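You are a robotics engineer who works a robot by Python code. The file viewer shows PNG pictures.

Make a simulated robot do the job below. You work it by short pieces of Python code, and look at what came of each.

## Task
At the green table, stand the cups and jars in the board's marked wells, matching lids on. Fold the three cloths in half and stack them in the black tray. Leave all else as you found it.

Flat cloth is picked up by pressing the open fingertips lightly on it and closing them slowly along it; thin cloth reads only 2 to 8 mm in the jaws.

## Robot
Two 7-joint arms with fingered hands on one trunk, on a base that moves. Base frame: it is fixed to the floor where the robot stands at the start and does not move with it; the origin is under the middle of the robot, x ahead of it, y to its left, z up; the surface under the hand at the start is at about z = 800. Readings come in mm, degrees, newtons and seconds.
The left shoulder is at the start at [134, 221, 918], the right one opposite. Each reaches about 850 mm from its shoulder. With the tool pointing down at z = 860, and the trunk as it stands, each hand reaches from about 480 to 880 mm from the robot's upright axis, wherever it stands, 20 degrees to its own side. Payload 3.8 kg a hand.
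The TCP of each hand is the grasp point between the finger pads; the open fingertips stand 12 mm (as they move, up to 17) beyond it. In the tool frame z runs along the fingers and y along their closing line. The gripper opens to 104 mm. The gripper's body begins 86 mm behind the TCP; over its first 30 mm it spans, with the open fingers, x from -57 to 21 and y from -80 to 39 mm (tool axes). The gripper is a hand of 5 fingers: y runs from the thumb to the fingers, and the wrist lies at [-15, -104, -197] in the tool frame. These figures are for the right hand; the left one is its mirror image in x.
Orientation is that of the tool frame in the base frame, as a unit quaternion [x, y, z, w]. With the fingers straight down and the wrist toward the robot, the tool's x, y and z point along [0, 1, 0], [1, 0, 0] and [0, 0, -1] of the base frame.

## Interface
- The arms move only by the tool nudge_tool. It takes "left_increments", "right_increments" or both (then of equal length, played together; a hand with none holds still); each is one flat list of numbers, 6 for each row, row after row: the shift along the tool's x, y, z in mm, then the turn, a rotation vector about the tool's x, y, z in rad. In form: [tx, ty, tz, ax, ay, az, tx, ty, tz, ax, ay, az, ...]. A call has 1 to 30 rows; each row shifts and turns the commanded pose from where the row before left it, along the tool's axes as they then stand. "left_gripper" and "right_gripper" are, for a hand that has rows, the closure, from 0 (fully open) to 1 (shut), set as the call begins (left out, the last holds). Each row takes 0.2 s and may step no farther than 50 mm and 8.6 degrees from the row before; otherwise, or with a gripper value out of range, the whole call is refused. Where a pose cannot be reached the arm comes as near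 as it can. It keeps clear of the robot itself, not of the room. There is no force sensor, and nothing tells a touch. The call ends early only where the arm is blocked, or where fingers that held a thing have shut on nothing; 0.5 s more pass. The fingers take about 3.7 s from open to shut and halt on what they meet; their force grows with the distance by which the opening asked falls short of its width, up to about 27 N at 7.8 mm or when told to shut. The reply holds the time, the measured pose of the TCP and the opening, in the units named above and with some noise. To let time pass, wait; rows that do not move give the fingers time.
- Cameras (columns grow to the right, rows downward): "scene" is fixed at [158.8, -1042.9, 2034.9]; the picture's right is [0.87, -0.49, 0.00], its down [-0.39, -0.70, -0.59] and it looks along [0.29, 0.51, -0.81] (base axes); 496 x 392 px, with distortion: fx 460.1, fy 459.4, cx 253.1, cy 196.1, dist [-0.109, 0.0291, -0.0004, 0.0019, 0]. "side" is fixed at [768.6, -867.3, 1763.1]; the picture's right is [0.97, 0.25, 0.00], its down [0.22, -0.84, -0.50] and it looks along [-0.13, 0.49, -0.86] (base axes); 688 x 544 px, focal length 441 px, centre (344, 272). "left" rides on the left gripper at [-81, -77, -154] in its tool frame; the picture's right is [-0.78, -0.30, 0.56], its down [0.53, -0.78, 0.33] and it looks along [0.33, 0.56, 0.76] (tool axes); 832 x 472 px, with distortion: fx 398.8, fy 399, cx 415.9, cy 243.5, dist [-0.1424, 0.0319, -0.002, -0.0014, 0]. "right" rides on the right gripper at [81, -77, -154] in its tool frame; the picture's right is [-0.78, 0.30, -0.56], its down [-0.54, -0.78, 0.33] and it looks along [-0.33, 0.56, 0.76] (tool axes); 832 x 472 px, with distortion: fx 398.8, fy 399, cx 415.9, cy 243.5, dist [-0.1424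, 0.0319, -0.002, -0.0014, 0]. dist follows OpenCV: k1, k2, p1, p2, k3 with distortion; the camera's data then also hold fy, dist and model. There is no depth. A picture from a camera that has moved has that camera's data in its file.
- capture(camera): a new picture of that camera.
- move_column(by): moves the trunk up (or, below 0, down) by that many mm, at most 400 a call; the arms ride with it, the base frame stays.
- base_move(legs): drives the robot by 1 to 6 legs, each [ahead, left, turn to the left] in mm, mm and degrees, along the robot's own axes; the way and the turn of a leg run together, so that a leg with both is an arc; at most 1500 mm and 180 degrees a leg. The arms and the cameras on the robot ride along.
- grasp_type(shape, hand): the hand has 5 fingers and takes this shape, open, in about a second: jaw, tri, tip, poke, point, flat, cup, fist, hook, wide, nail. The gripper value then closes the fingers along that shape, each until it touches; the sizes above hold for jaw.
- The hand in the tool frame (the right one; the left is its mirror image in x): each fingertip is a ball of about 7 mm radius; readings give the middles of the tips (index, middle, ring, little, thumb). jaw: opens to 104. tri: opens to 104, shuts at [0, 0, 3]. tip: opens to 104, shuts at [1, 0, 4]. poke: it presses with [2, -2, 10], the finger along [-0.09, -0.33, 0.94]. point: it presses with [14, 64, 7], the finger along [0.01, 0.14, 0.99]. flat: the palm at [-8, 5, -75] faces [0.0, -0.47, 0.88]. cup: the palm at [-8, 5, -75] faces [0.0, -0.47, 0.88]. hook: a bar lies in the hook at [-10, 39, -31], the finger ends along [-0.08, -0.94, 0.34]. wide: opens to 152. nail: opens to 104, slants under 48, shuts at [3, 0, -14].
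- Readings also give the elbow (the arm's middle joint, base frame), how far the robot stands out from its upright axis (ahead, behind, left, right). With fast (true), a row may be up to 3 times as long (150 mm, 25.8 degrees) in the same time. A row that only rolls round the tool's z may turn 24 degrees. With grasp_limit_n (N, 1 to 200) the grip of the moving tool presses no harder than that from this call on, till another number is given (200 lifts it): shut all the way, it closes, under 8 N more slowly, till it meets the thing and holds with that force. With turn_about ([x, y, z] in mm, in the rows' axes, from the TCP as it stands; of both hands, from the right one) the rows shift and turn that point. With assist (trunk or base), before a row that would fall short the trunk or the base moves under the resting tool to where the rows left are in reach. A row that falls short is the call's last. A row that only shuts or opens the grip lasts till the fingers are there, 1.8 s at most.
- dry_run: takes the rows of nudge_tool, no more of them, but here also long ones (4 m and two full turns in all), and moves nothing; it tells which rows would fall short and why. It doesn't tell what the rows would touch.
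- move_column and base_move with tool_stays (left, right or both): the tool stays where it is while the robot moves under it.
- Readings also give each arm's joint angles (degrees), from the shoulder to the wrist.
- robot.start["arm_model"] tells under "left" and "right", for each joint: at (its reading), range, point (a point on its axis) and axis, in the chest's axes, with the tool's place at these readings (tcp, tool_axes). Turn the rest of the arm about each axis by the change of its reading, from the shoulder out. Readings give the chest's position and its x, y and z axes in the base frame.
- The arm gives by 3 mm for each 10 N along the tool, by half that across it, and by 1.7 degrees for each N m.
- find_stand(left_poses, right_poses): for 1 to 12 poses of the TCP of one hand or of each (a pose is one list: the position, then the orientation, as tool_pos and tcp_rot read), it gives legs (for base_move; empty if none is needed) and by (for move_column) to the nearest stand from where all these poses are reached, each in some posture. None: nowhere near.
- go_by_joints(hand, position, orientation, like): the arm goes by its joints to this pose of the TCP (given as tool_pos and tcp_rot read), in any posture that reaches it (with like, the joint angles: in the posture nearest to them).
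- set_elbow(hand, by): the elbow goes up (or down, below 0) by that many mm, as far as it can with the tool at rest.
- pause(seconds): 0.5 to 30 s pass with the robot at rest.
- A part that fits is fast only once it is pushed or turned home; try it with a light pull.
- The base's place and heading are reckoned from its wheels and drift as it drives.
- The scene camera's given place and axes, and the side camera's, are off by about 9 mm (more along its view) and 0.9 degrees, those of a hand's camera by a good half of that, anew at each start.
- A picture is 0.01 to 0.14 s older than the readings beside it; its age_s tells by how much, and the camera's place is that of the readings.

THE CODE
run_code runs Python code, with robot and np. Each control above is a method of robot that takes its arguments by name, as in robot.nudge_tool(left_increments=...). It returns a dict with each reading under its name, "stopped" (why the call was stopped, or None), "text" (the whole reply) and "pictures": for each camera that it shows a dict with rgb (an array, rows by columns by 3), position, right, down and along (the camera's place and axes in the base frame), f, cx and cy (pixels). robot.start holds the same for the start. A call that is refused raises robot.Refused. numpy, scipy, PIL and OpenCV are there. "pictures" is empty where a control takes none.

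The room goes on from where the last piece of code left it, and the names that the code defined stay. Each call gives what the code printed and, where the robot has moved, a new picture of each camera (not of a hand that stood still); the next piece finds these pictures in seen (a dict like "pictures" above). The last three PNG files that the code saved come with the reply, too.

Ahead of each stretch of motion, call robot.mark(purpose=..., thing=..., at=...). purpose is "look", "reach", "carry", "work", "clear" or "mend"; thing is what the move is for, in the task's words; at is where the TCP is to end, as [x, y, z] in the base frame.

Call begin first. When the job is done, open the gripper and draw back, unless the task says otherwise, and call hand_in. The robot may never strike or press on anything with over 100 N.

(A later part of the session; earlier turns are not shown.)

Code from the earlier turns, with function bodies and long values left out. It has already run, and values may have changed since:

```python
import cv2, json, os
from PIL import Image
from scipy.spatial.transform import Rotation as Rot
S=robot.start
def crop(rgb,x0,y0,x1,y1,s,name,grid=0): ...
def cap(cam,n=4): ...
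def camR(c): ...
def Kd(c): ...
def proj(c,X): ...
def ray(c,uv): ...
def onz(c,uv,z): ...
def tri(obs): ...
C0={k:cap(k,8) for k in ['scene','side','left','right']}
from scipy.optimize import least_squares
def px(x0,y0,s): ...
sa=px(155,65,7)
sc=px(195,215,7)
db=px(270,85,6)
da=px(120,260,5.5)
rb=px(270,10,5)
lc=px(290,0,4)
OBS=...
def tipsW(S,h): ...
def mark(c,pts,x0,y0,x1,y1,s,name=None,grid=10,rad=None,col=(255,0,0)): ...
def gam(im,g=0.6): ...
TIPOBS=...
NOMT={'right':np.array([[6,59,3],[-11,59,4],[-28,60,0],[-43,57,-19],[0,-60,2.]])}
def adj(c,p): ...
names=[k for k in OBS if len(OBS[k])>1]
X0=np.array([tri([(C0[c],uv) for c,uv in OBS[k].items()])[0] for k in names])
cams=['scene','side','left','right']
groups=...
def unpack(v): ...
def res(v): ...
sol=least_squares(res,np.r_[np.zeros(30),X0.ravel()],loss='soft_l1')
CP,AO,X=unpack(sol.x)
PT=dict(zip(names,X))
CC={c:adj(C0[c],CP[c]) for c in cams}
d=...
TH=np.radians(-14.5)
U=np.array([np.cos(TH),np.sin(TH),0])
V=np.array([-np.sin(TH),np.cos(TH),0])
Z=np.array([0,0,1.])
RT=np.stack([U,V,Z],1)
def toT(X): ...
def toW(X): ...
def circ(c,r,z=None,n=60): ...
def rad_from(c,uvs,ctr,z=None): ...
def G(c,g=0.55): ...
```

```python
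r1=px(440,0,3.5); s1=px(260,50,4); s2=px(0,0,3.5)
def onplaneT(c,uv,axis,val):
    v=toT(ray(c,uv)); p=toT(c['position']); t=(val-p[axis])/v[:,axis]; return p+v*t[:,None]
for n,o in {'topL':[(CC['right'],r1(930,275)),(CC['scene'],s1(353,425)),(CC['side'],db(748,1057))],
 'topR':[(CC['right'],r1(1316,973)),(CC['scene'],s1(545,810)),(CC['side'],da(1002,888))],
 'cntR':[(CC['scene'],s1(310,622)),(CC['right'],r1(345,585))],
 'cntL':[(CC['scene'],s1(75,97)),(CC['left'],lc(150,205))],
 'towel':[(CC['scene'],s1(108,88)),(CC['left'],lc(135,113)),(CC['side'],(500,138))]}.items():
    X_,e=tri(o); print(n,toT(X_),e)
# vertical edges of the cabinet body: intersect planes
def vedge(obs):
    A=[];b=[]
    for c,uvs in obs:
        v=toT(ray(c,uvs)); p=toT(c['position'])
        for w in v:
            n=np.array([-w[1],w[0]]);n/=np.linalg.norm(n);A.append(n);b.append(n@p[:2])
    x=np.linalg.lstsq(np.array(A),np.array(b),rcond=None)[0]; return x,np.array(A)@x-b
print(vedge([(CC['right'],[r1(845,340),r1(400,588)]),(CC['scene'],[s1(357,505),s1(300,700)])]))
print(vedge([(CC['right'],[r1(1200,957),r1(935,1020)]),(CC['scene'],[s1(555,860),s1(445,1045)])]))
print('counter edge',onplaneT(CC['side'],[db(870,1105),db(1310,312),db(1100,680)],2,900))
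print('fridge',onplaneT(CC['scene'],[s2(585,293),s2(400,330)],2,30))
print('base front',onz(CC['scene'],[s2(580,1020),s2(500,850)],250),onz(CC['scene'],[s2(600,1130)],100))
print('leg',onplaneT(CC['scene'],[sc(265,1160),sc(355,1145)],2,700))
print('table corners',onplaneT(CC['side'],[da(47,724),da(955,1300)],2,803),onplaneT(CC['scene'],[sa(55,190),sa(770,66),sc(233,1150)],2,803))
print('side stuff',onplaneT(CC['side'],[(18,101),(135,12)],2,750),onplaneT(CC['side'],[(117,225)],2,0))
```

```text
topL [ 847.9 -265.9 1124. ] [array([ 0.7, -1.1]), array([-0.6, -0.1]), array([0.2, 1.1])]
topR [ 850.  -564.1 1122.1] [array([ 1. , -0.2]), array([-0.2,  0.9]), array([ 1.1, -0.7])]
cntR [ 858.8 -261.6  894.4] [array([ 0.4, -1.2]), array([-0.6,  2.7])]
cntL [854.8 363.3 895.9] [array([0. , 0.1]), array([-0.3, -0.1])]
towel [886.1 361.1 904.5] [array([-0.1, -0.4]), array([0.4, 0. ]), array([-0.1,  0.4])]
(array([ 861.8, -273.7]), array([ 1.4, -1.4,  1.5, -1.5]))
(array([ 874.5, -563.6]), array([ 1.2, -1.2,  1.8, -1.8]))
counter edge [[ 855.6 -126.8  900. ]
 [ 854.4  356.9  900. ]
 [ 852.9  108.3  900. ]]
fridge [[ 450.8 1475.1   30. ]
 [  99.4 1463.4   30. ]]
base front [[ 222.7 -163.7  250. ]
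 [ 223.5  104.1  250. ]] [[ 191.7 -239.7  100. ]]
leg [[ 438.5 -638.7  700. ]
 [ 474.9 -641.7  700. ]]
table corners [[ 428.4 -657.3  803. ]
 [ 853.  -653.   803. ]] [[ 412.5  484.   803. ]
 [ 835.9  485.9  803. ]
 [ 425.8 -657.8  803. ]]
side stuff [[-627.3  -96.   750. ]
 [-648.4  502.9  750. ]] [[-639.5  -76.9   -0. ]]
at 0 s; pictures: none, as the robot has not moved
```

```python
AM=S['arm_model']
def fk(h,q):
    m=AM[h]; R=np.eye(3); t=np.zeros(3); pts=[]
    for i in range(7):
        p=np.array(m['point'][i]); a=np.array(m['axis'][i]); a=a/np.linalg.norm(a)
        pts.append(R@p+t)
        Ri=Rot.from_rotvec(a*np.radians(q[i]-m['at'][i])).as_matrix()
        t=R@(p-Ri@p)+t; R=R@Ri
    A=np.array(m['tool_axes']).T
    return R@np.array(m['tcp'])+t,R@A,np.array(pts)
CHP=np.array(S['chest position']); CHR=np.array(S['chest axes']).T
p,R_,pts=fk('right',AM['right']['at']); print(CHP+CHR@p,CHR@R_,CHP+pts@CHR.T)
RD=np.array([[0,1,0],[1,0,0],[0,0,-1.]]).T
def Rz(d): return Rot.from_euler('z',d,degrees=True).as_matrix()
def Rtool(yawT,pitch=0,roll=0):
    # yaw in the table frame; pitch>0 leans the fingers forward
    return Rz(np.degrees(TH)+yawT)@Rot.from_euler('y',-pitch,degrees=True).as_matrix()@Rot.from_euler('x',roll,degrees=True).as_matrix()@RD
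def ik(h,pos,R,base=(0,0,0),q0=None):
    B=Rz(base[2]); pb=B.T@(pos-np.array([base[0],base[1],0])); Rb=B.T@R
    pc=CHR.T@(pb-CHP); Rc=CHR.T@Rb; rg=np.array(AM[h]['range']); q0=np.array(AM[h]['at'] if q0 is None else q0)
    def f(q):
        p,Rr,_=fk(h,q); return np.r_[p-pc,200*Rot.from_matrix(Rc.T@Rr).as_rotvec(),0.004*(q-q0)]
    s=least_squares(f,np.clip(q0,rg[:,0]+4,rg[:,1]-4),bounds=(rg[:,0]+3,rg[:,1]-3))
    el=CHP+CHR@fk(h,s.x)[2][3]
    return np.linalg.norm(s.fun[:6]),s.x,B@el+np.array([base[0],base[1],0])
def standW(bu,bv,hT): 
    w=toW([bu,bv,0]); return (w[0],w[1],hT+np.degrees(TH))
for st,lst in [(standW(80,-50,14.5),[('oolong',0),('wO',-35),('cup4',10),('w4',-25),('lotus',15),('wL',-30),('rose',30),('wR',-35),('kpink',25),('korange',-10)]),
               (standW(90,170,14.5),[('cup3',15),('cup2',30),('cup1',35),('kblue',25),('w1',-35),('w2',-40),('w3',-45),('wL',-35)])]:
    print(st)
    for k,y in lst:
        for z in [835,940]:
            p=PT[k].copy(); p[2]=z; e,q,el=ik('right',p,Rtool(y),st); print(k,z,round(e,1),q,toT(el))
```

```text
[ 411.9 -285.8 1025.2] [[ 0.  1.  0.]
 [ 1. -0. -0.]
 [-0.  0. -1.]] [[ 133.8 -151.9  918.3]
 [ 133.8 -221.   918.3]
 [ 115.4 -300.3  950.7]
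 [  91.  -480.4 1048.9]
 [ 162.7 -436.6 1118.4]
 [ 306.  -300.3 1221.7]
 [ 339.4 -300.5 1177.9]]
(np.float64(64.93281102752655), np.float64(-68.43778234326071), np.float64(-1.7763568394002505e-15))
oolong 835 0.0 [  1.  137.5  24.8 104.3  96.9 -49.6  60.3] [ 427.7 -382.4 1109.5]
oolong 940 0.0 [  7.1 141.5  28.6  93.9 111.4 -59.2  47.2] [ 406.6 -370.1 1134.1]
wO 835 0.0 [ 69.4  78.3 -15.7  85.3  51.5 -90.2  41.4] [ 400.7 -489.   888.9]
wO 940 0.0 [ 19.4 121.3   9.3  74.2  95.4 -71.3  42.8] [ 372.5 -457.7 1069.8]
cup4 835 0.0 [  1.  143.6  30.1 110.7  98.8 -46.4  62.6] [ 428.3 -354.8 1128.1]
cup4 940 0.0 [  6.  144.   36.8 100.3 112.3 -58.5  49.1] [ 408.1 -355.8 1141.8]
w4 835 0.0 [ 62.3 121.7 -45.5  88.1 103.3 -51.1  20.2] [ 268.5 -497.5 1040.1]
w4 940 0.0 [ 62.3 116.  -24.7  77.1  97.9 -72.1  16.1] [ 286.4 -501.6 1028.6]
lotus 835 0.0 [-23.4 144.   56.   95.1  90.2 -57.7  57.8] [ 498.  -326.9 1068.3]
lotus 940 0.0 [-27.  144.   75.1  84.6  91.5 -74.9  48. ] [ 502.5 -322.3 1064. ]
wL 835 0.0 [ 16.6 117.    8.1  95.9  83.9 -64.8  62.2] [ 379.5 -467.7 1047.7]
wL 940 0.0 [ 18.1 126.2  13.   85.3  97.2 -71.   52. ] [ 374.7 -441.3 1090.5]
rose 835 73.4 [-53.7 144.   90.   93.8  69.5 -54.6  50.2] [ 543.6 -310.9  962.9]
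rose 940 86.2 [-42.7 144.   90.   91.   80.  -57.1  46.2] [ 530.9 -314.2 1009.8]
wR 835 0.0 [ 74.3  78.4 -15.8  67.7  51.7 -83.3  25.4] [ 402.3 -488.8  895.2]
wR 940 0.0 [ 12.  119.2  11.1  54.1 101.3 -68.3  24.3] [ 390.2 -458.5 1054.2]
kpink 835 20.0 [-50.7 144.   90.   91.8  73.1 -67.7  49.6] [ 541.  -311.5  976. ]
kpink 940 35.3 [-39.3 144.   90.   87.9  83.3 -70.3  44.8] [ 525.4 -315.6 1023.4]
korange 835 0.0 [ 23.7 114.    9.6 113.7  83.9 -64.2  58.1] [ 364.5 -478.2 1040.2]
korange 940 0.0 [ 25.9 123.9  16.4 103.2  99.9 -69.6  48.3] [ 352.6 -453.3 1088.1]
(np.float64(129.69788832328473), np.float64(142.05089849937858), np.float64(-1.7763568394002505e-15))
cup3 835 0.0 [-28.7 144.   63.9  96.   85.5 -62.9  61. ] [ 519.1 -102.3 1052.8]
cup3 940 3.7 [-37.2 144.   90.   86.8  82.1 -82.5  51. ] [ 531.3  -96.6 1032.1]
cup2 835 70.5 [-53.  144.   90.   97.2  69.2 -56.4  53.3] [553.1 -91.  965.8]
cup2 940 82.9 [-41.6 144.   90.   94.   80.2 -58.6  49.1] [ 539.2  -94.6 1014.3]
cup1 835 107.5 [-54.8 144.   90.  101.6  66.  -48.8  55.6] [554.4 -90.7 958.3]
cup1 940 117.9 [-43.  144.   90.   98.9  77.9 -50.6  51.7] [ 541.4  -94.  1008.4]
kblue 835 26.9 [-51.  144.   90.   92.1  72.5 -66.2  50.2] [551.4 -91.5 974.4]
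kblue 940 41.9 [-39.7 144.   90.   88.3  82.7 -68.8  45.5] [ 536.1  -95.4 1021.8]
w1 835 0.0 [ 60.5 124.5 -45.5  91.7  97.6 -52.   35. ] [ 273.8 -271.6 1052.3]
w1 940 0.0 [ 61.7 119.5 -26.8  80.9  95.  -72.2  28.3] [ 286.6 -276.7 1041.3]
w2 835 0.0 [ 58.1 119.  -44.7  76.2  99.6 -53.6  27.5] [ 295.6 -279.4 1034.2]
w2 940 0.0 [ 55.2 113.4 -19.6  64.2  91.  -74.   20.9] [ 316.4 -280.6 1025.4]
w3 835 0.0 [ 51.4 108.6 -33.5  54.4  97.  -58.6  18. ] [ 334.9 -286.1  999.3]
w3 940 0.0 [ 24.5 111.6   4.1  35.8  95.9 -72.    8.3] [ 374.3 -264.5 1026.8]
wL 835 0.0 [ 71.2  80.7 -13.5  65.5  54.3 -81.5  22.7] [ 403.4 -273.8  900.6]
wL 940 0.0 [ 13.2 117.7  10.6  51.5 101.3 -68.7  20.5] [ 397.  -243.3 1048.9]
at 0 s; pictures: none, as the robot has not moved
```

```python
QN=[110,55,-50,95,70,-90,55]
for st,lst in [(standW(80,-50,14.5),[('oolong',0),('wO',-35),('cup4',10),('w4',-25),('lotus',15),('wL',-30),('rose',30),('wR',-35),('kpink',25),('korange',-10)]),
               (standW(90,170,14.5),[('cup3',15),('cup2',30),('cup1',35),('kblue',25),('w1',-35),('w2',-40),('w3',-45),('wL',-35)])]:
    print(st)
    for k,y in lst:
        for z in [835,940]:
            p=PT[k].copy(); p[2]=z; e,q,el=ik('right',p,Rtool(y),st,QN); print(k,z,round(e,1),q,toT(el))
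from scipy.spatial.transform import Slerp
from scipy.interpolate import CubicSpline
def path_poses(p0,R0,wps,vmax=40,amax=7.5,acc=14,vend=None,blend=25):
    """wps: list of (pos,R). Rounded corners, trapezoid speed (mm per row). Returns list of (pos,R)."""
    P=[np.array(p0,float)]+[np.array(w[0],float) for w in wps]; Rs=[R0]+[w[1] for w in wps]
    RV=[Rot.from_matrix(r@R0.T).as_rotvec() for r in Rs]
    k=vmax/np.radians(amax)
    Q=np.array([np.r_[p,k*rv] for p,rv in zip(P,RV)])
    def L(d): return np.maximum(np.linalg.norm(d[...,:3],axis=-1),np.linalg.norm(d[...,3:],axis=-1))
    pts=[Q[0]]
    for i in range(1,len(Q)-1):
        a,b=Q[i-1]-Q[i],Q[i+1]-Q[i]; la_,lb=L(a),L(b)
        if la_<1e-6 or lb<1e-6: continue
        bl=wps[i-1][2] if len(wps[i-1])>2 else blend
        A=Q[i]+a*min(bl/la_,0.5 if i>1 else 0.8); B=Q[i]+b*min(bl/lb,0.5 if i<len(Q)-2 else 0.8)
        for t in np.linspace(0,1,12): pts.append((1-t)**2*A+2*t*(1-t)*Q[i]+t*t*B)
    pts.append(Q[-1]); pts=np.array(pts); s=np.r_[0,np.cumsum(L(np.diff(pts,axis=0))+1e-9)]
    Ltot=s[-1]
    if Ltot<1e-3: return [(P[-1],Rs[-1])]
    ss=np.linspace(0,Ltot,2001); mid=(ss[1:]+ss[:-1])/2
    v=np.minimum(vmax,np.minimum(np.sqrt(2*acc*mid+9),np.sqrt(2*(vend or acc)*(Ltot-mid)+4)))
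    tt=np.r_[0,np.cumsum(np.diff(ss)/v)]; n=max(1,int(np.ceil(tt[-1])))
    sn=np.interp(np.linspace(0,tt[-1],n+1)[1:],tt,ss)
    out=[]
    for x in sn:
        q=np.array([np.interp(x,s,pts[:,j]) for j in range(6)]); out.append((q[:3],Rot.from_rotvec(q[3:]/k).as_matrix()@R0))
    return out
def rows_of(p0,R0,poses):
    rows=[];p,R=np.array(p0,float),R0
    for q,Rq in poses:
        rows+=list(R.T@(q-p))+list(Rot.from_matrix(R.T@Rq).as_rotvec()); p,R=q,Rq
    return [float(x) for x in rows]
def pose_of(r,h): return np.array(r[h+'_tool_pos'],float),Rot.from_quat(r[h+'_tcp_rot']).as_matrix()
LAST=S
p0,R0=pose_of(S,'right')
sh=np.array([*standW(80,-50,14.5)[:2],0])
w=[(PT['oolong']-sh+[0,0,80],Rtool(0)),(PT['oolong']-sh+[0,0,-25],Rtool(0)),(PT['oolong']-sh+[0,0,60],Rtool(0)),(PT['wO']-sh+[0,0,120],Rtool(-35)),(PT['wO']-sh+[0,0,40],Rtool(-35)),(PT['wO']-sh+[0,0,130],Rtool(-35)),(PT['rose']-sh+[0,0,80],Rtool(30)),(PT['rose']-sh+[0,0,-20],Rtool(30))]
d=robot.dry_run(right_increments=rows_of(p0,R0,w)); print(d)
```

```text
(np.float64(64.93281102752655), np.float64(-68.43778234326071), np.float64(-1.7763568394002505e-15))
oolong 835 0.0 [105.5  59.2 -58.  104.3  59.4 -91.5  51.2] [ 490.1 -418.   901.9]
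oolong 940 0.0 [ 118.7   51.9  -56.    93.9   63.  -102.2   45.1] [ 510.9 -388.5  943.5]
wO 835 0.0 [102.4  85.  -56.3  85.3  59.9 -84.2  45.5] [ 387.7 -497.   922.5]
wO 940 0.0 [118.   74.1 -52.   74.2  52.  -99.3  34.7] [ 432.  -470.8  939.7]
cup4 835 0.0 [106.6  52.6 -59.4 110.7  60.6 -93.2  53.9] [ 510.1 -390.8  900.2]
cup4 940 0.0 [ 119.3   45.8  -56.5  100.3   66.6 -103.1   48.7] [ 525.9 -361.6  946.7]
w4 835 0.0 [110.6 107.6 -67.7  88.1  78.4 -72.3  20.6] [ 277.8 -523.2  935.5]
w4 940 0.0 [  67.1   73.2   23.6   77.1   41.2 -108.     3. ] [ 401.8 -487.4  880.9]
lotus 835 0.0 [110.2  38.6 -63.6  95.1  57.8 -89.3  48.5] [ 542.3 -325.4  905.9]
lotus 940 0.0 [122.1  32.7 -60.8  84.5  63.3 -97.4  43. ] [ 547.6 -297.8  959.3]
wL 835 0.0 [102.4  80.3 -56.   95.9  58.6 -89.6  53.7] [ 408.7 -486.3  917. ]
wL 940 0.0 [ 116.8   70.4  -52.7   85.3   54.8 -103.9   43.9] [ 447.8 -459.2  937.7]
rose 835 0.0 [115.5  11.5 -67.9  66.3  58.4 -79.6  35.6] [ 555.2 -187.9  926.2]
rose 940 0.0 [127.1   4.9 -63.9  52.4  63.1 -85.8  28.4] [ 540.8 -157.6  986.8]
wR 835 0.0 [103.7  84.6 -55.1  67.7  61.8 -77.8  29. ] [ 389.2 -496.3  923.7]
wR 940 0.0 [124.7  72.4 -53.3  54.1  48.6 -91.8  17.9] [ 436.2 -466.4  952.3]
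kpink 835 0.0 [112.4  26.8 -65.9  84.9  58.6 -84.8  41.9] [ 556.1 -266.3  912.4]
kpink 940 0.0 [123.8  21.1 -62.5  73.7  64.  -92.1  36.2] [ 553.8 -238.9  969. ]
korange 835 0.0 [101.9  82.3 -55.3 113.6  66.6 -87.4  51.8] [ 399.9 -491.1  919.1]
korange 940 0.0 [ 113.9   71.5  -49.2  103.2   67.3 -104.1   44.5] [ 443.2 -463.1  933.1]
(np.float64(129.69788832328473), np.float64(142.05089849937858), np.float64(-1.7763568394002505e-15))
cup3 835 0.0 [110.8  36.2 -64.5  95.9  57.1 -90.6  51.4] [556.2 -93.4 907.4]
cup3 940 0.0 [122.6  30.5 -61.5  85.4  63.  -98.3  45.9] [559.7 -66.6 961.8]
cup2 835 0.0 [115.1  12.8 -68.4  72.6  57.9 -81.8  40.1] [566.1  25.9 923.7]
cup2 940 0.0 [126.5   6.8 -64.2  60.   63.2 -88.2  33.5] [553.9  53.3 983.3]
cup1 835 0.0 [116.7   2.5 -69.4  64.1  58.1 -79.5  38. ] [554.6  77.4 931.5]
cup1 940 0.0 [128.5  -4.1 -64.4  49.6  63.4 -85.2  30.4] [534.1 105.5 992.7]
kblue 835 0.0 [112.9  24.9 -66.3  82.7  58.3 -84.4  41.8] [567.2 -36.5 914.2]
kblue 940 0.0 [124.2  19.2 -62.9  71.4  63.6 -91.6  36. ] [563.5  -9.1 971.4]
w1 835 0.0 [109.6 108.8 -67.1  91.6  72.8 -75.2  32.9] [ 281.7 -303.3  937.6]
w1 940 0.0 [  65.1   71.7   25.9   80.9   34.2 -111.    10.4] [ 413.5 -265.3  873.5]
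w2 835 0.0 [108.3 104.9 -65.4  76.2  71.9 -73.5  25.9] [ 301.8 -302.1  937.3]
w2 940 0.0 [ 72.   82.8  10.5  64.1  42.4 -99.   10.2] [ 388.9 -280.9  917.4]
w3 835 0.0 [106.1  96.2 -58.   54.3  67.7 -72.7  15.9] [ 344.6 -295.1  934.9]
w3 940 0.0 [ 24.6 112.3   2.   35.8  98.  -71.4   8.2] [ 374.  -263.6 1029.1]
wL 835 0.0 [103.7  86.2 -55.1  65.5  63.4 -76.5  25.7] [ 391.9 -279.6  925.5]
wL 940 0.0 [125.9  73.4 -52.8  51.4  48.2 -91.   14.4] [ 441.5 -249.5  953.8]
{'stopped': None, 'text': 'right hand would fall short: row 7, 8 (row 7: joint 2 at its end (1 is at the shoulder); short by 149.0 mm and 15.0 degrees; another posture of the arm reaches the last pose; with assist the robot looks for a place from which the rows are in reach)\nright fingertips at the last pose, as now bent (base frame): [[787.0, 41.0, 838.0], [792.0, 25.0, 837.0], [797.0, 8.0, 841.0], [799.0, -7.0, 860.0], [676.0, 4.0, 839.0]]', 'right hand would fall short': 'row 7, 8 (row 7: joint 2 at its end (1 is at the shoulder); short by 149.0 mm and 15.0 degrees; another posture of the arm reaches the last pose; with assist the robot looks for a place from which the rows are in reach)', 'right fingertips at the last pose, as now bent (base frame)': [[787.0, 41.0, 838.0], [792.0, 25.0, 837.0], [797.0, 8.0, 841.0], [799.0, -7.0, 860.0], [676.0, 4.0, 839.0]], 'pictures': {}}
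at 0 s; pictures: scene, side
```

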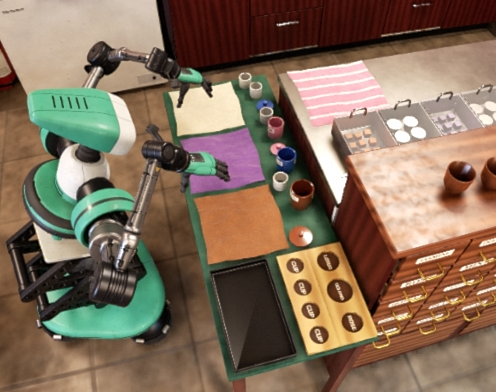

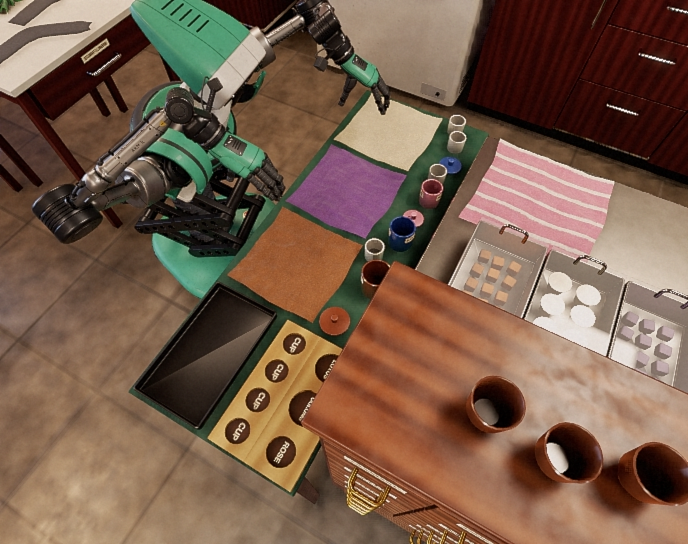

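```python
def show(r,hands=('left','right')):
    global LAST
    LAST=r
    print('t',r.get('clock'),'stopped',r['stopped'],'base',r.get('robot x, y, heading'),'chest',r.get('chest position'))
    for h in hands:
        p,R=pose_of(r,h); e=Rot.from_matrix(RT.T@R@RD.T).as_euler('ZYX',degrees=True)
        print(h,'T',toT(p),'ypr',e,'w',r[h+'_width'],'q',r[h+'_joint angles'],'elbT',toT(r[h+'_elbow']))
robot.mark(purpose='reach',thing='OOLONG jar',at=[713,-353,850])
r=robot.move_column(by=80); show(r); print(r['chest axes'],r['trunk travel left (down, up)'])
r=robot.grasp_type(shape='tri',hand='right'); show(r); print(r['right_fingertips'])
```

```text
t 1.6 stopped None base [0.1, 0.3, -0.1] chest [58.3, -0.2, 1032.1]
left T [ 515.5  251.2 1014.4] ypr [14.8  0.6 -0.4] w 103.7 q [101.8, 34.6, -49.9, 106.1, 59.6, -109.3, 54.5] elbT [ 244.8  443.5 1014.9]
right T [ 473.  -173.7 1102.7] ypr [14.3 -0.2 -0.2] w 103.7 q [37.9, 115.0, 24.6, 120.5, 113.5, -83.4, 38.1] elbT [ 191.2 -447.4 1155.9]
[[0.954, 0.0001, -0.2997], [-0.0001, 1.0, 0.0001], [0.2997, 0.0, 0.954]] [-116.0, 340.0]
t 2.5 stopped None base [-0.0, 0.3, -0.1] chest [56.3, 0.2, 1032.2]
left T [ 514.4  250.3 1016.6] ypr [14.8  0.4 -0.4] w 103.7 q [101.9, 34.6, -49.9, 106.0, 59.6, -109.3, 54.5] elbT [ 244.9  443.3 1016.1]
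right T [ 470.8 -173.6 1104.4] ypr [14.3 -0.4 -0.1] w 102.2 q [38.0, 115.0, 24.7, 120.5, 113.6, -83.3, 38.2] elbT [ 190.  -446.6 1156.1]
[[7.5, 57.7, 2.9], [-8.8, 59.3, 4.0], [-25.4, -7.3, -52.0], [-37.5, -9.0, -55.9], [0.4, -59.2, 1.9]]
at 2 s; pictures: scene, right, left, side
```

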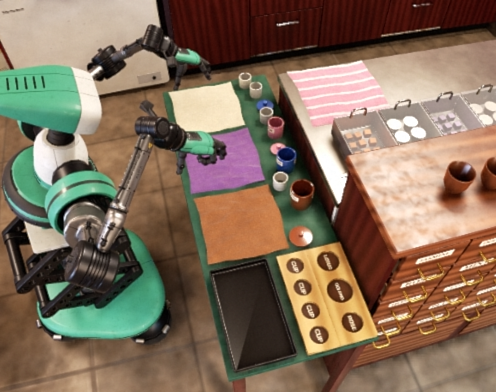

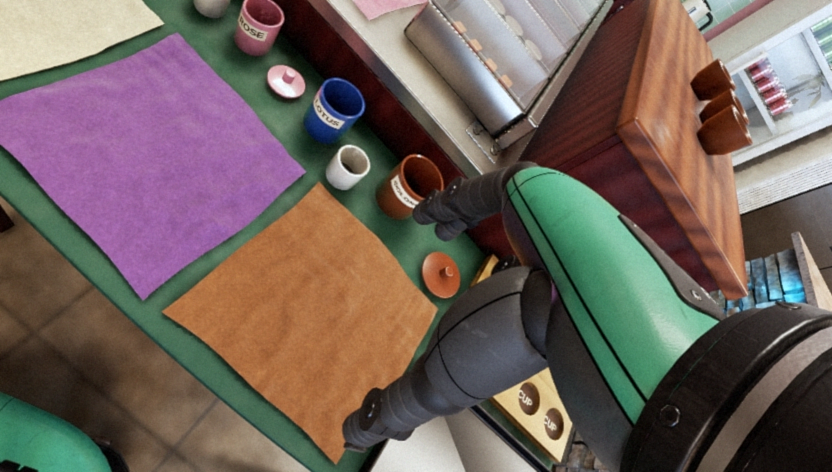

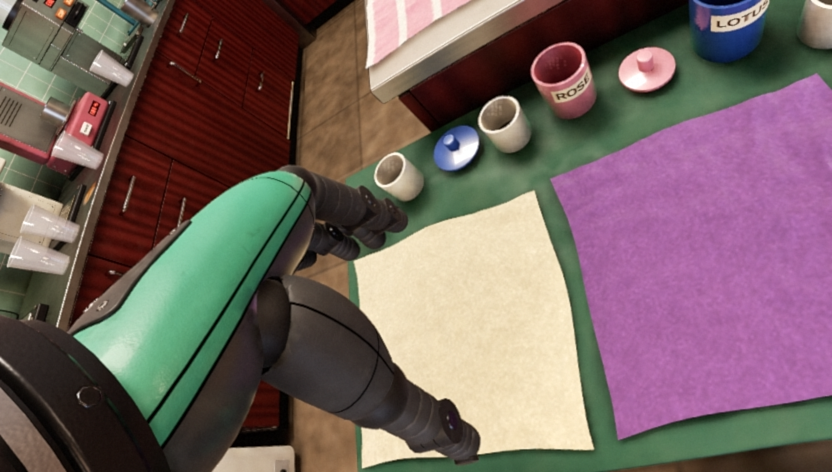

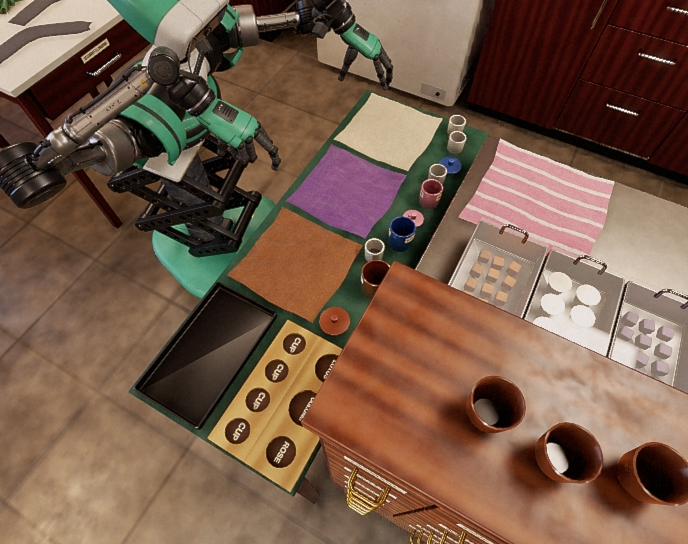

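```python
def toolpose_from_cam(c,h):
    Rc,tc=MOUNT[h]; R=camR(c)@Rc.T; return c['position']-R@tc,R
MOUNT={}
C1={k:cap(k,8) for k in ['scene','side','left','right']}
for h in ['left','right']:
    for CCx,rr in [(C0,S),(C1,LAST)]:
        p,R=pose_of(rr,h); print(h,R.T@(CCx[h]['position']-p), np.round(R.T@camR(CCx[h]),3).T.tolist())
mark(C1['right'],None,470,345,600,472,8,'a.png',10)
a=mark(G(C1['side'],0.7),None,190,85,300,185,7); b=mark(G(C1['scene'],0.7),None,160,110,245,187,9)
Image.fromarray(np.hstack([a[:690],b[:690]])).save('b.png')
mark(C1['right'],None,170,0,510,340,4,'c.png',10)
```

```text
left [ -82.1  -76.7 -155.3] [[-0.775, -0.295, 0.558], [0.535, -0.776, 0.333], [0.335, 0.557, 0.76]]
left [ -81.8  -76.7 -155.2] [[-0.776, -0.295, 0.557], [0.535, -0.776, 0.334], [0.334, 0.558, 0.76]]
right [  80.8  -77.7 -154.2] [[-0.777, 0.293, -0.558], [-0.534, -0.777, 0.335], [-0.335, 0.558, 0.76]]
right [  81.   -77.1 -154.4] [[-0.776, 0.294, -0.558], [-0.534, -0.777, 0.333], [-0.336, 0.556, 0.76]]
at 2 s; pictures: a.png, b.png, c.png
```

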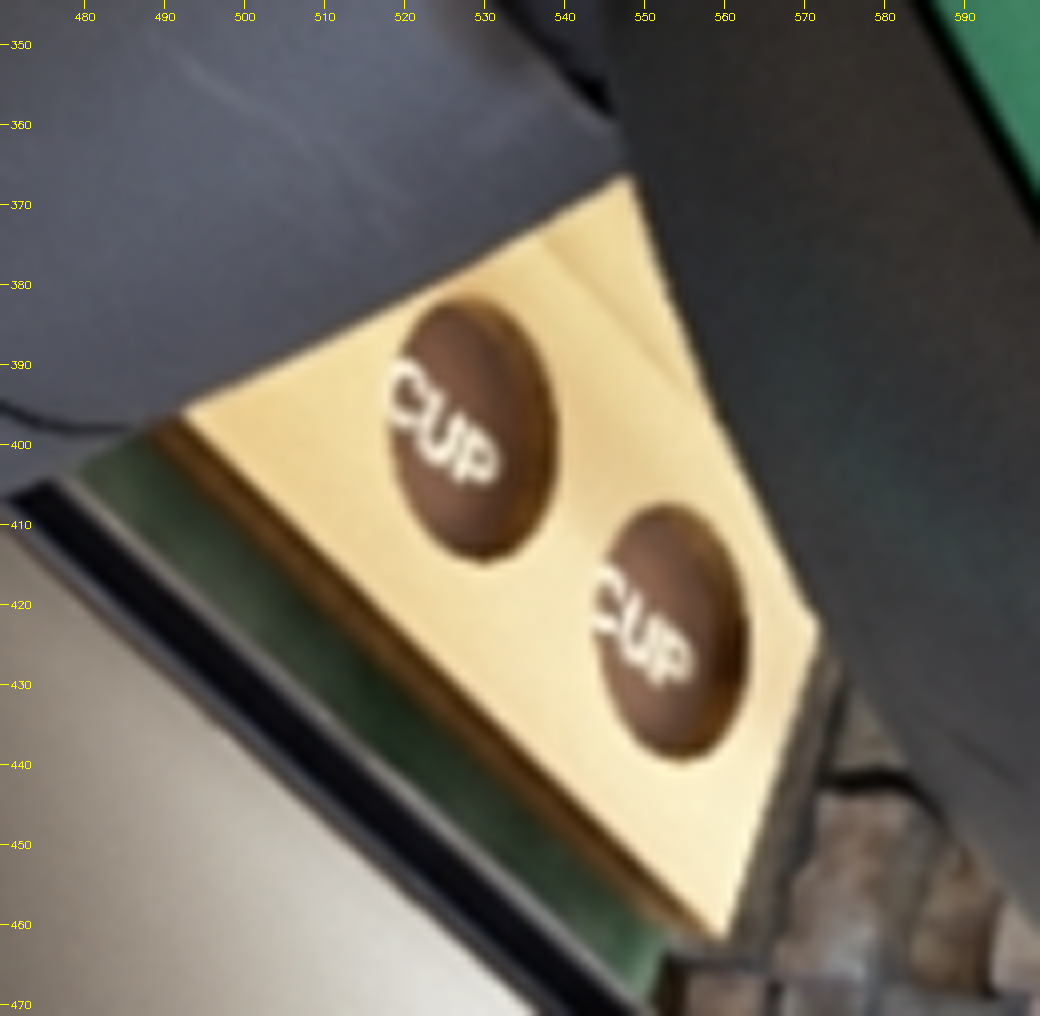

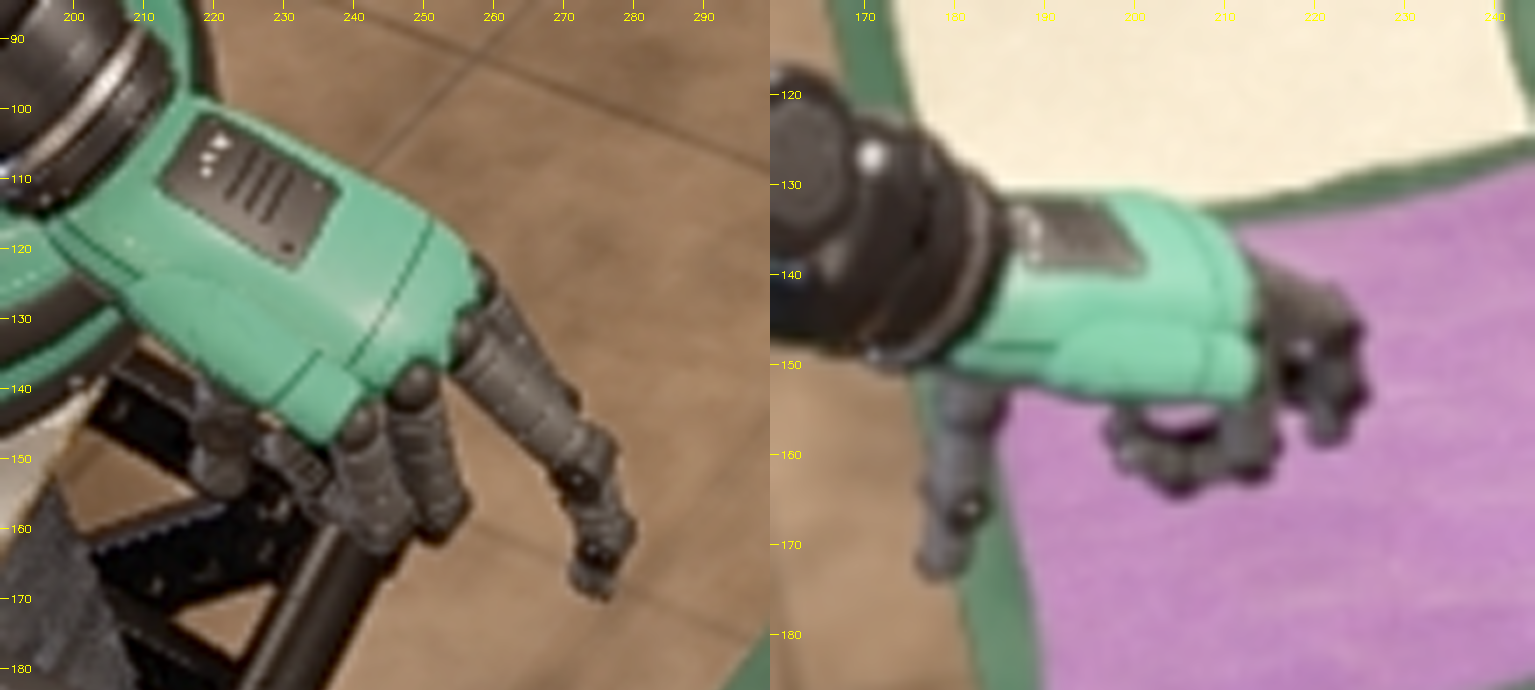

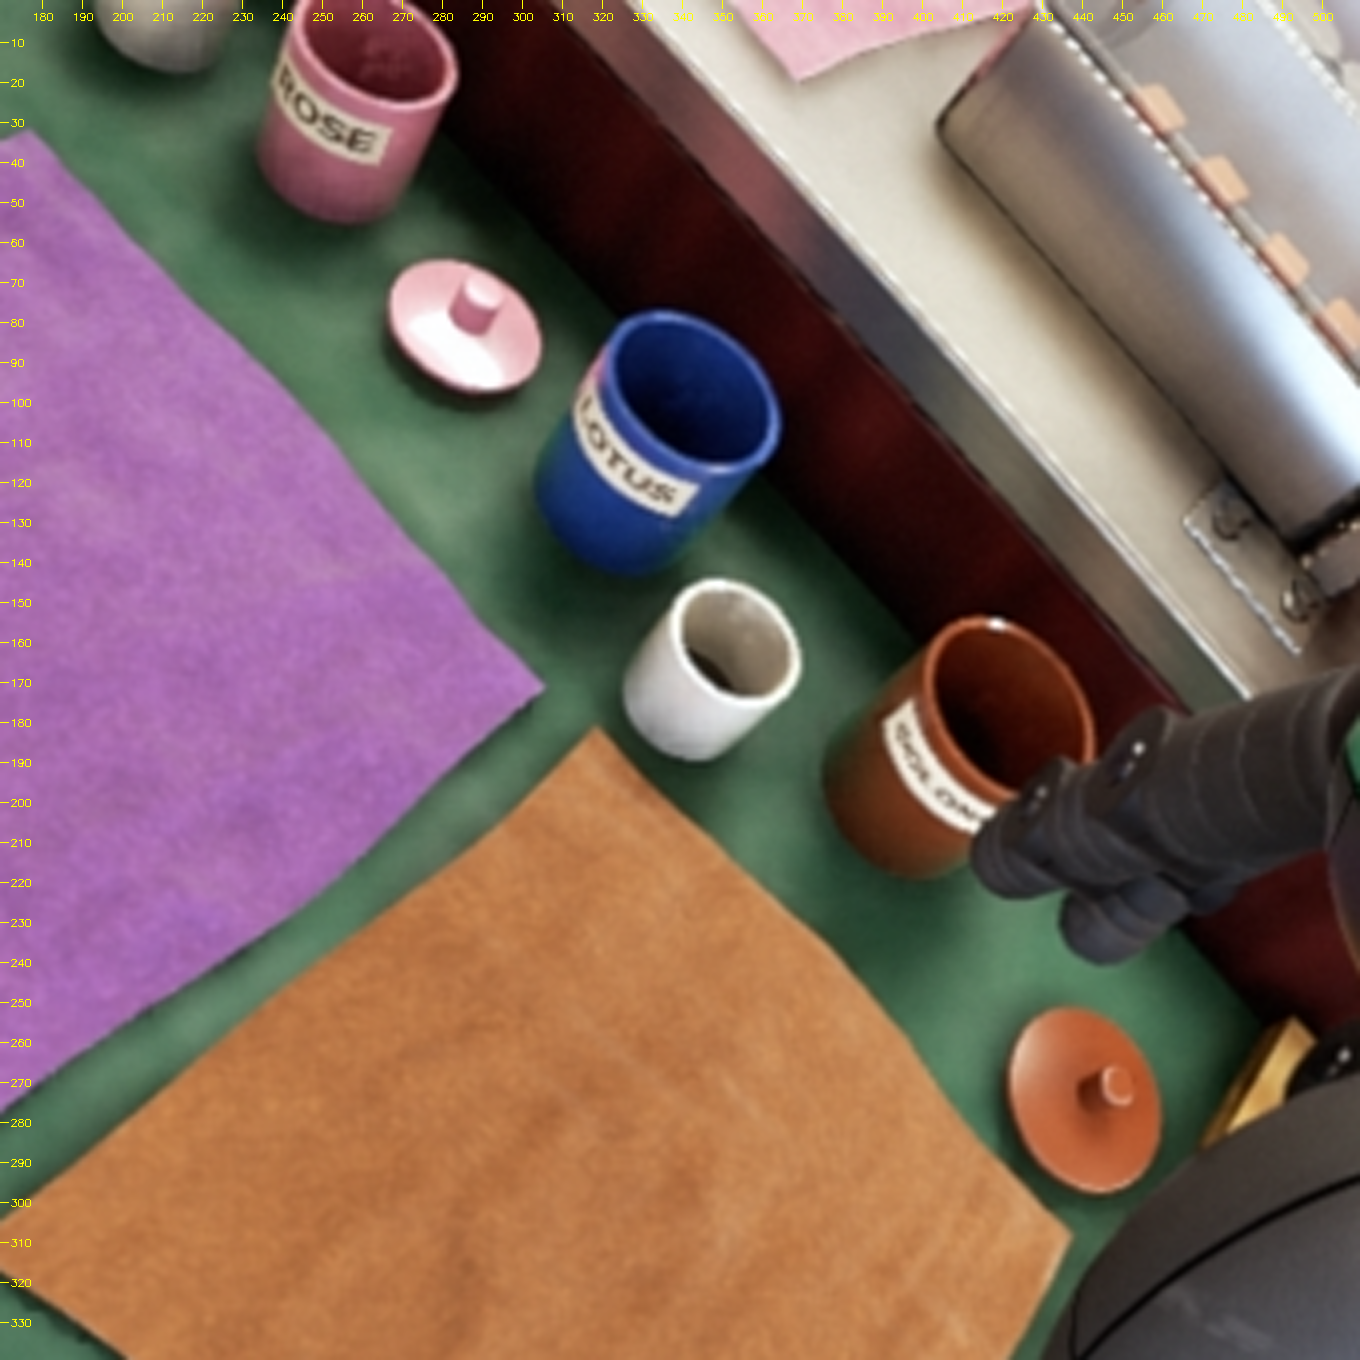

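```python
from scipy.ndimage import map_coordinates, gaussian_filter1d
# everything below is kept in the table frame
def camT(c):
    q=dict(c); R=RT.T@camR(c); q['position']=toT(c['position']); q['right'],q['down'],q['along']=R.T; q['R']=R; return q
def setpose(c,p,R):
    q=dict(c); q['position']=np.array(p); q['right'],q['down'],q['along']=R.T; q['R']=R; return q
def fproj(c,X,p=None,R=None):
    R=c['R'] if R is None else R; p=c['position'] if p is None else p
    Y=(X-p)@R; d=c.get('dist',np.zeros(5)); x=Y[:,0]/Y[:,2]; y=Y[:,1]/Y[:,2]; r2=x*x+y*y
    k=1+d[0]*r2+d[1]*r2**2
    return np.stack([c['f']*(x*k+2*d[2]*x*y+d[3]*(r2+2*x*x))+c['cx'],c.get('fy',c['f'])*(y*k+d[2]*(r2+2*y*y)+2*d[3]*x*y)+c['cy']],1)
def find_edges(c,P,T,w=3.0,minc=14,sign=0):
    uv=fproj(c,P); t=fproj(c,P+0.1*T)-uv; t/=np.linalg.norm(t,axis=1,keepdims=True)+1e-12; n=np.c_[t[:,1],-t[:,0]]
    s=np.arange(-w-2,w+2.01,0.25); img=c['rgb'].astype(float); H,W=img.shape[:2]
    prof=0
    for dt in(-0.7,0,0.7):
        Q=uv[:,None,:]+n[:,None,:]*s[None,:,None]+dt*t[:,None,:]
        prof=prof+np.stack([map_coordinates(img[...,k],[Q[...,1],Q[...,0]],order=1,mode='nearest') for k in range(3)],-1)/3
    dp=gaussian_filter1d(prof,2.0,axis=1,order=1)*4; g=np.linalg.norm(dp,axis=2)
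    if sign: g=g*(np.sign(dp.sum(2))==sign)
    gi=g*np.exp(-0.5*(s/(1.3*w))**2); gi[:,np.abs(s)>w]=0; i=np.clip(gi.argmax(1),3,len(s)-4); a=np.arange(len(P))
    for _ in range(3):
        i=np.clip(i+(g[a,i+1]>g[a,i])*1-(g[a,i-1]>g[a,i])*1,3,len(s)-4)
    y0,y1,y2=g[a,i-2],g[a,i],g[a,i+2]; den=y0-2*y1+y2
    off=s[i]+np.where(den<-1e-6,0.5*(y0-y2)/np.minimum(den,-1e-6),0).clip(-1,1)*0.5
    Y=(P-c['position'])@c['R']
    ok=(y1>minc)&(np.abs(off)<w)&(uv[:,0]>4)&(uv[:,0]<W-5)&(uv[:,1]>4)&(uv[:,1]<H-5)&(Y[:,2]>20)&(np.hypot(Y[:,0],Y[:,1])<1.45*Y[:,2])
    e=uv+n*off[:,None]
    if 'mask' in c:
        ii=np.clip(np.round(e).astype(int),0,[W-1,H-1]); ok&=c['mask'][ii[:,1],ii[:,0]]==0
    return e,n,ok
HANDPOLY=np.array([(411,212),(425,185),(460,173),(510,158),(560,160),(640,205),(725,308),(832,295),(832,472),(600,472),(572,428),(546,368),(490,400),(440,422),(405,445),(365,456),(338,455),(338,420),(365,382),(415,355),(440,305),(470,280),(520,262),(498,240),(470,236),(445,247),(430,238),(413,226)])
def handmask(h,poly=HANDPOLY):
    m=np.zeros((472,832),np.uint8); p=np.array(poly)
    if h=='left': p=np.c_[822-p[:,0],p[:,1]+6]
    cv2.fillPoly(m,[p.astype(np.int32)],1); return cv2.dilate(m,np.ones((7,7),np.uint8))
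# world model: name -> dict of numbers
ZT=803.; W={'zt':ZT,'zb':817.3}
for k,r_ in [('cup1',24.5),('cup2',24.5),('cup3',24.5),('cup4',24.5),('rose',28.5),('lotus',32),('oolong',35.8)]:
    p=toT(PT[k]); W[k+'.u'],W[k+'.v']=p[:2]; t='cup' if k[:3]=='cup' else k; W[t+'.r']=r_; W[t+'.h']=p[2]-ZT; W[t+'.rb']=r_-0.5
for k,j in [('kpink','rose'),('kblue','lotus'),('korange','oolong')]:
    p=toT(PT[k]); W[k+'.u'],W[k+'.v']=p[:2]; W[k+'.r']=W[j+'.r']+0.4; W[k+'.z']=810.; W[k+'.zk']=828.
W['knob.r']=7.6
for k,r_ in [('w1',26.3),('w2',26.3),('w3',26.3),('w4',26.3),('wL',33.3),('wO',37.2),('wR',30.3)]:
    p=toT(PT[k]); W[k+'.u'],W[k+'.v']=p[:2]; W[('wc' if k[1].isdigit() else k)+'.r']=r_
VES=['cup1','cup2','cup3','cup4','rose','lotus','oolong']; LIDS=['kpink','kblue','korange']; WELLS=['w1','w2','w3','w4','wL','wO','wR']
def typ(k): return 'cup' if k[:3]=='cup' else k
def feat(Wm,k,part,t):
    cs=np.c_[np.cos(t),np.sin(t)]
    if k in WELLS: r_,z=Wm[('wc' if k[1].isdigit() else k)+'.r'],Wm['zb']
    elif k in LIDS:
        dz=Wm.get(k+'.dz',0); r_,z=(Wm[k+'.r'],Wm[k+'.z']+dz) if part=='rim' else (Wm['knob.r'],Wm[k+'.zk']+dz)
    else:
        z0=Wm['zt']+Wm.get(k+'.dz',0); y=typ(k)
        if part=='top': r_,z=Wm[y+'.r'],z0+Wm[y+'.h']
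        elif part=='bot': r_,z=Wm[y+'.rb'],z0
    return np.c_[Wm[k+'.u']+r_*cs[:,0],Wm[k+'.v']+r_*cs[:,1],np.full(len(t),z)]
def hidden(Wm,c,P,skip):
    bad=np.zeros(len(P),bool); o=c['position']
    for k in VES+LIDS:
        if k==skip: continue
        if k in VES: z0=Wm['zt']+Wm.get(k+'.dz',0); z1=z0+Wm[typ(k)+'.h']; r_=Wm[typ(k)+'.r']
        else: z0=Wm[k+'.z']+Wm.get(k+'.dz',0)-1; z1=z0+8; r_=Wm[k+'.r']
        for z in np.linspace(z0,z1,8):
            t=(z-o[2])/(P[:,2]-o[2]); Q=o+(P-o)*t[:,None]
            bad|=(t<1.001)&(np.hypot(Q[:,0]-Wm[k+'.u'],Q[:,1]-Wm[k+'.v'])<r_+2.5)
    t=(1122-o[2])/(P[:,2]-o[2]); Q=o+(P-o)*t[:,None]; bad|=(t>0)&(Q[:,0]>845)&(Q[:,1]<-260)&(Q[:,1]>-570)
    return bad
def measure(Wm,c,keys,w=3.0):
    out=[]
    for k in keys:
        a0=np.arctan2(c['position'][1]-Wm[k+'.v'],c['position'][0]-Wm[k+'.u'])
        if k in WELLS: parts=[('top',np.linspace(0,2*np.pi,48,endpoint=False))]
        elif k in LIDS: parts=[('rim',a0+np.linspace(0,2*np.pi,40,endpoint=False))]
        else: parts=[('top',a0+np.pi+np.linspace(-1.6,1.6,26)),('bot',a0+np.linspace(-1.3,1.3,18))]
        for part,t in parts:
            P=feat(Wm,k,part,t); T=np.c_[-np.sin(t),np.cos(t),0*t]
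            sg=0
            if part=='top' and k in VES and k[:3]=='cup': sg=-1
            if k in WELLS: sg=1
            e,n,ok=find_edges(c,P,-T,w,sign=sg); ok&=~hidden(Wm,c,P,k)
            if k in LIDS: # knob hides part of the far rim
                o=c['position']
                for z in np.linspace(Wm[k+'.z'],Wm[k+'.zk'],6)+Wm.get(k+'.dz',0):
                    tt=(z-o[2])/(P[:,2]-o[2]); Q=o+(P-o)*tt[:,None]; ok&=np.hypot(Q[:,0]-Wm[k+'.u'],Q[:,1]-Wm[k+'.v'])>10
            if ok.sum()>=4: out.append((k,part,t[ok],e[ok],n[ok]))
    return out
def overlay(Wm,c,ms,box,s,name=None,extra=None,g=0.75):
    x0,y0,x1,y1=box; im=mark(G(c,g),None,x0,y0,x1,y1,s,grid=20)
    f=lambda p:(int(round((p[0]-x0+.5)*s)),int(round((p[1]-y0+.5)*s)))
    for k,part,t,e,n in ms:
        for p in e: cv2.circle(im,f(p),2,(0,255,255),-1)
        for p in fproj(c,feat(Wm,k,part,t)): cv2.circle(im,f(p),1,(255,0,0),-1)
    if extra is not None:
        for p in fproj(c,np.atleast_2d(extra)):
            if np.all(np.abs(p)<5000): cv2.circle(im,f(p),1,(255,0,255),-1)
    if name: Image.fromarray(im).save(name)
    return im
VW={}
for c in ['scene','side']: VW[c]=camT(adj(C1[c],CP[c]))
for h in ['left','right']:
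    for i,Cx in enumerate([C0,C1]):
        q=adj(Cx[h],CP[h]); q['position']=q['position']+AO[h]; q=camT(q); q['mask']=handmask(h); VW[h+str(i)]=q
MS={v:measure(W,VW[v],VES+LIDS+WELLS) for v in VW}
overlay(W,VW['right1'],MS['right1'],(170,0,600,472),3,'a.png'); overlay(W,VW['left1'],MS['left1'],(350,0,832,230),3,'b.png'); overlay(W,VW['side'],MS['side'],(210,100,480,480),4,'c.png')
```

```text
code16:31: RuntimeWarning: invalid value encountered in cast
  ii=np.clip(np.round(e).astype(int),0,[W-1,H-1]); ok&=c['mask'][ii[:,1],ii[:,0]]==0
at 2 s; pictures: a.png, b.png, c.png
```

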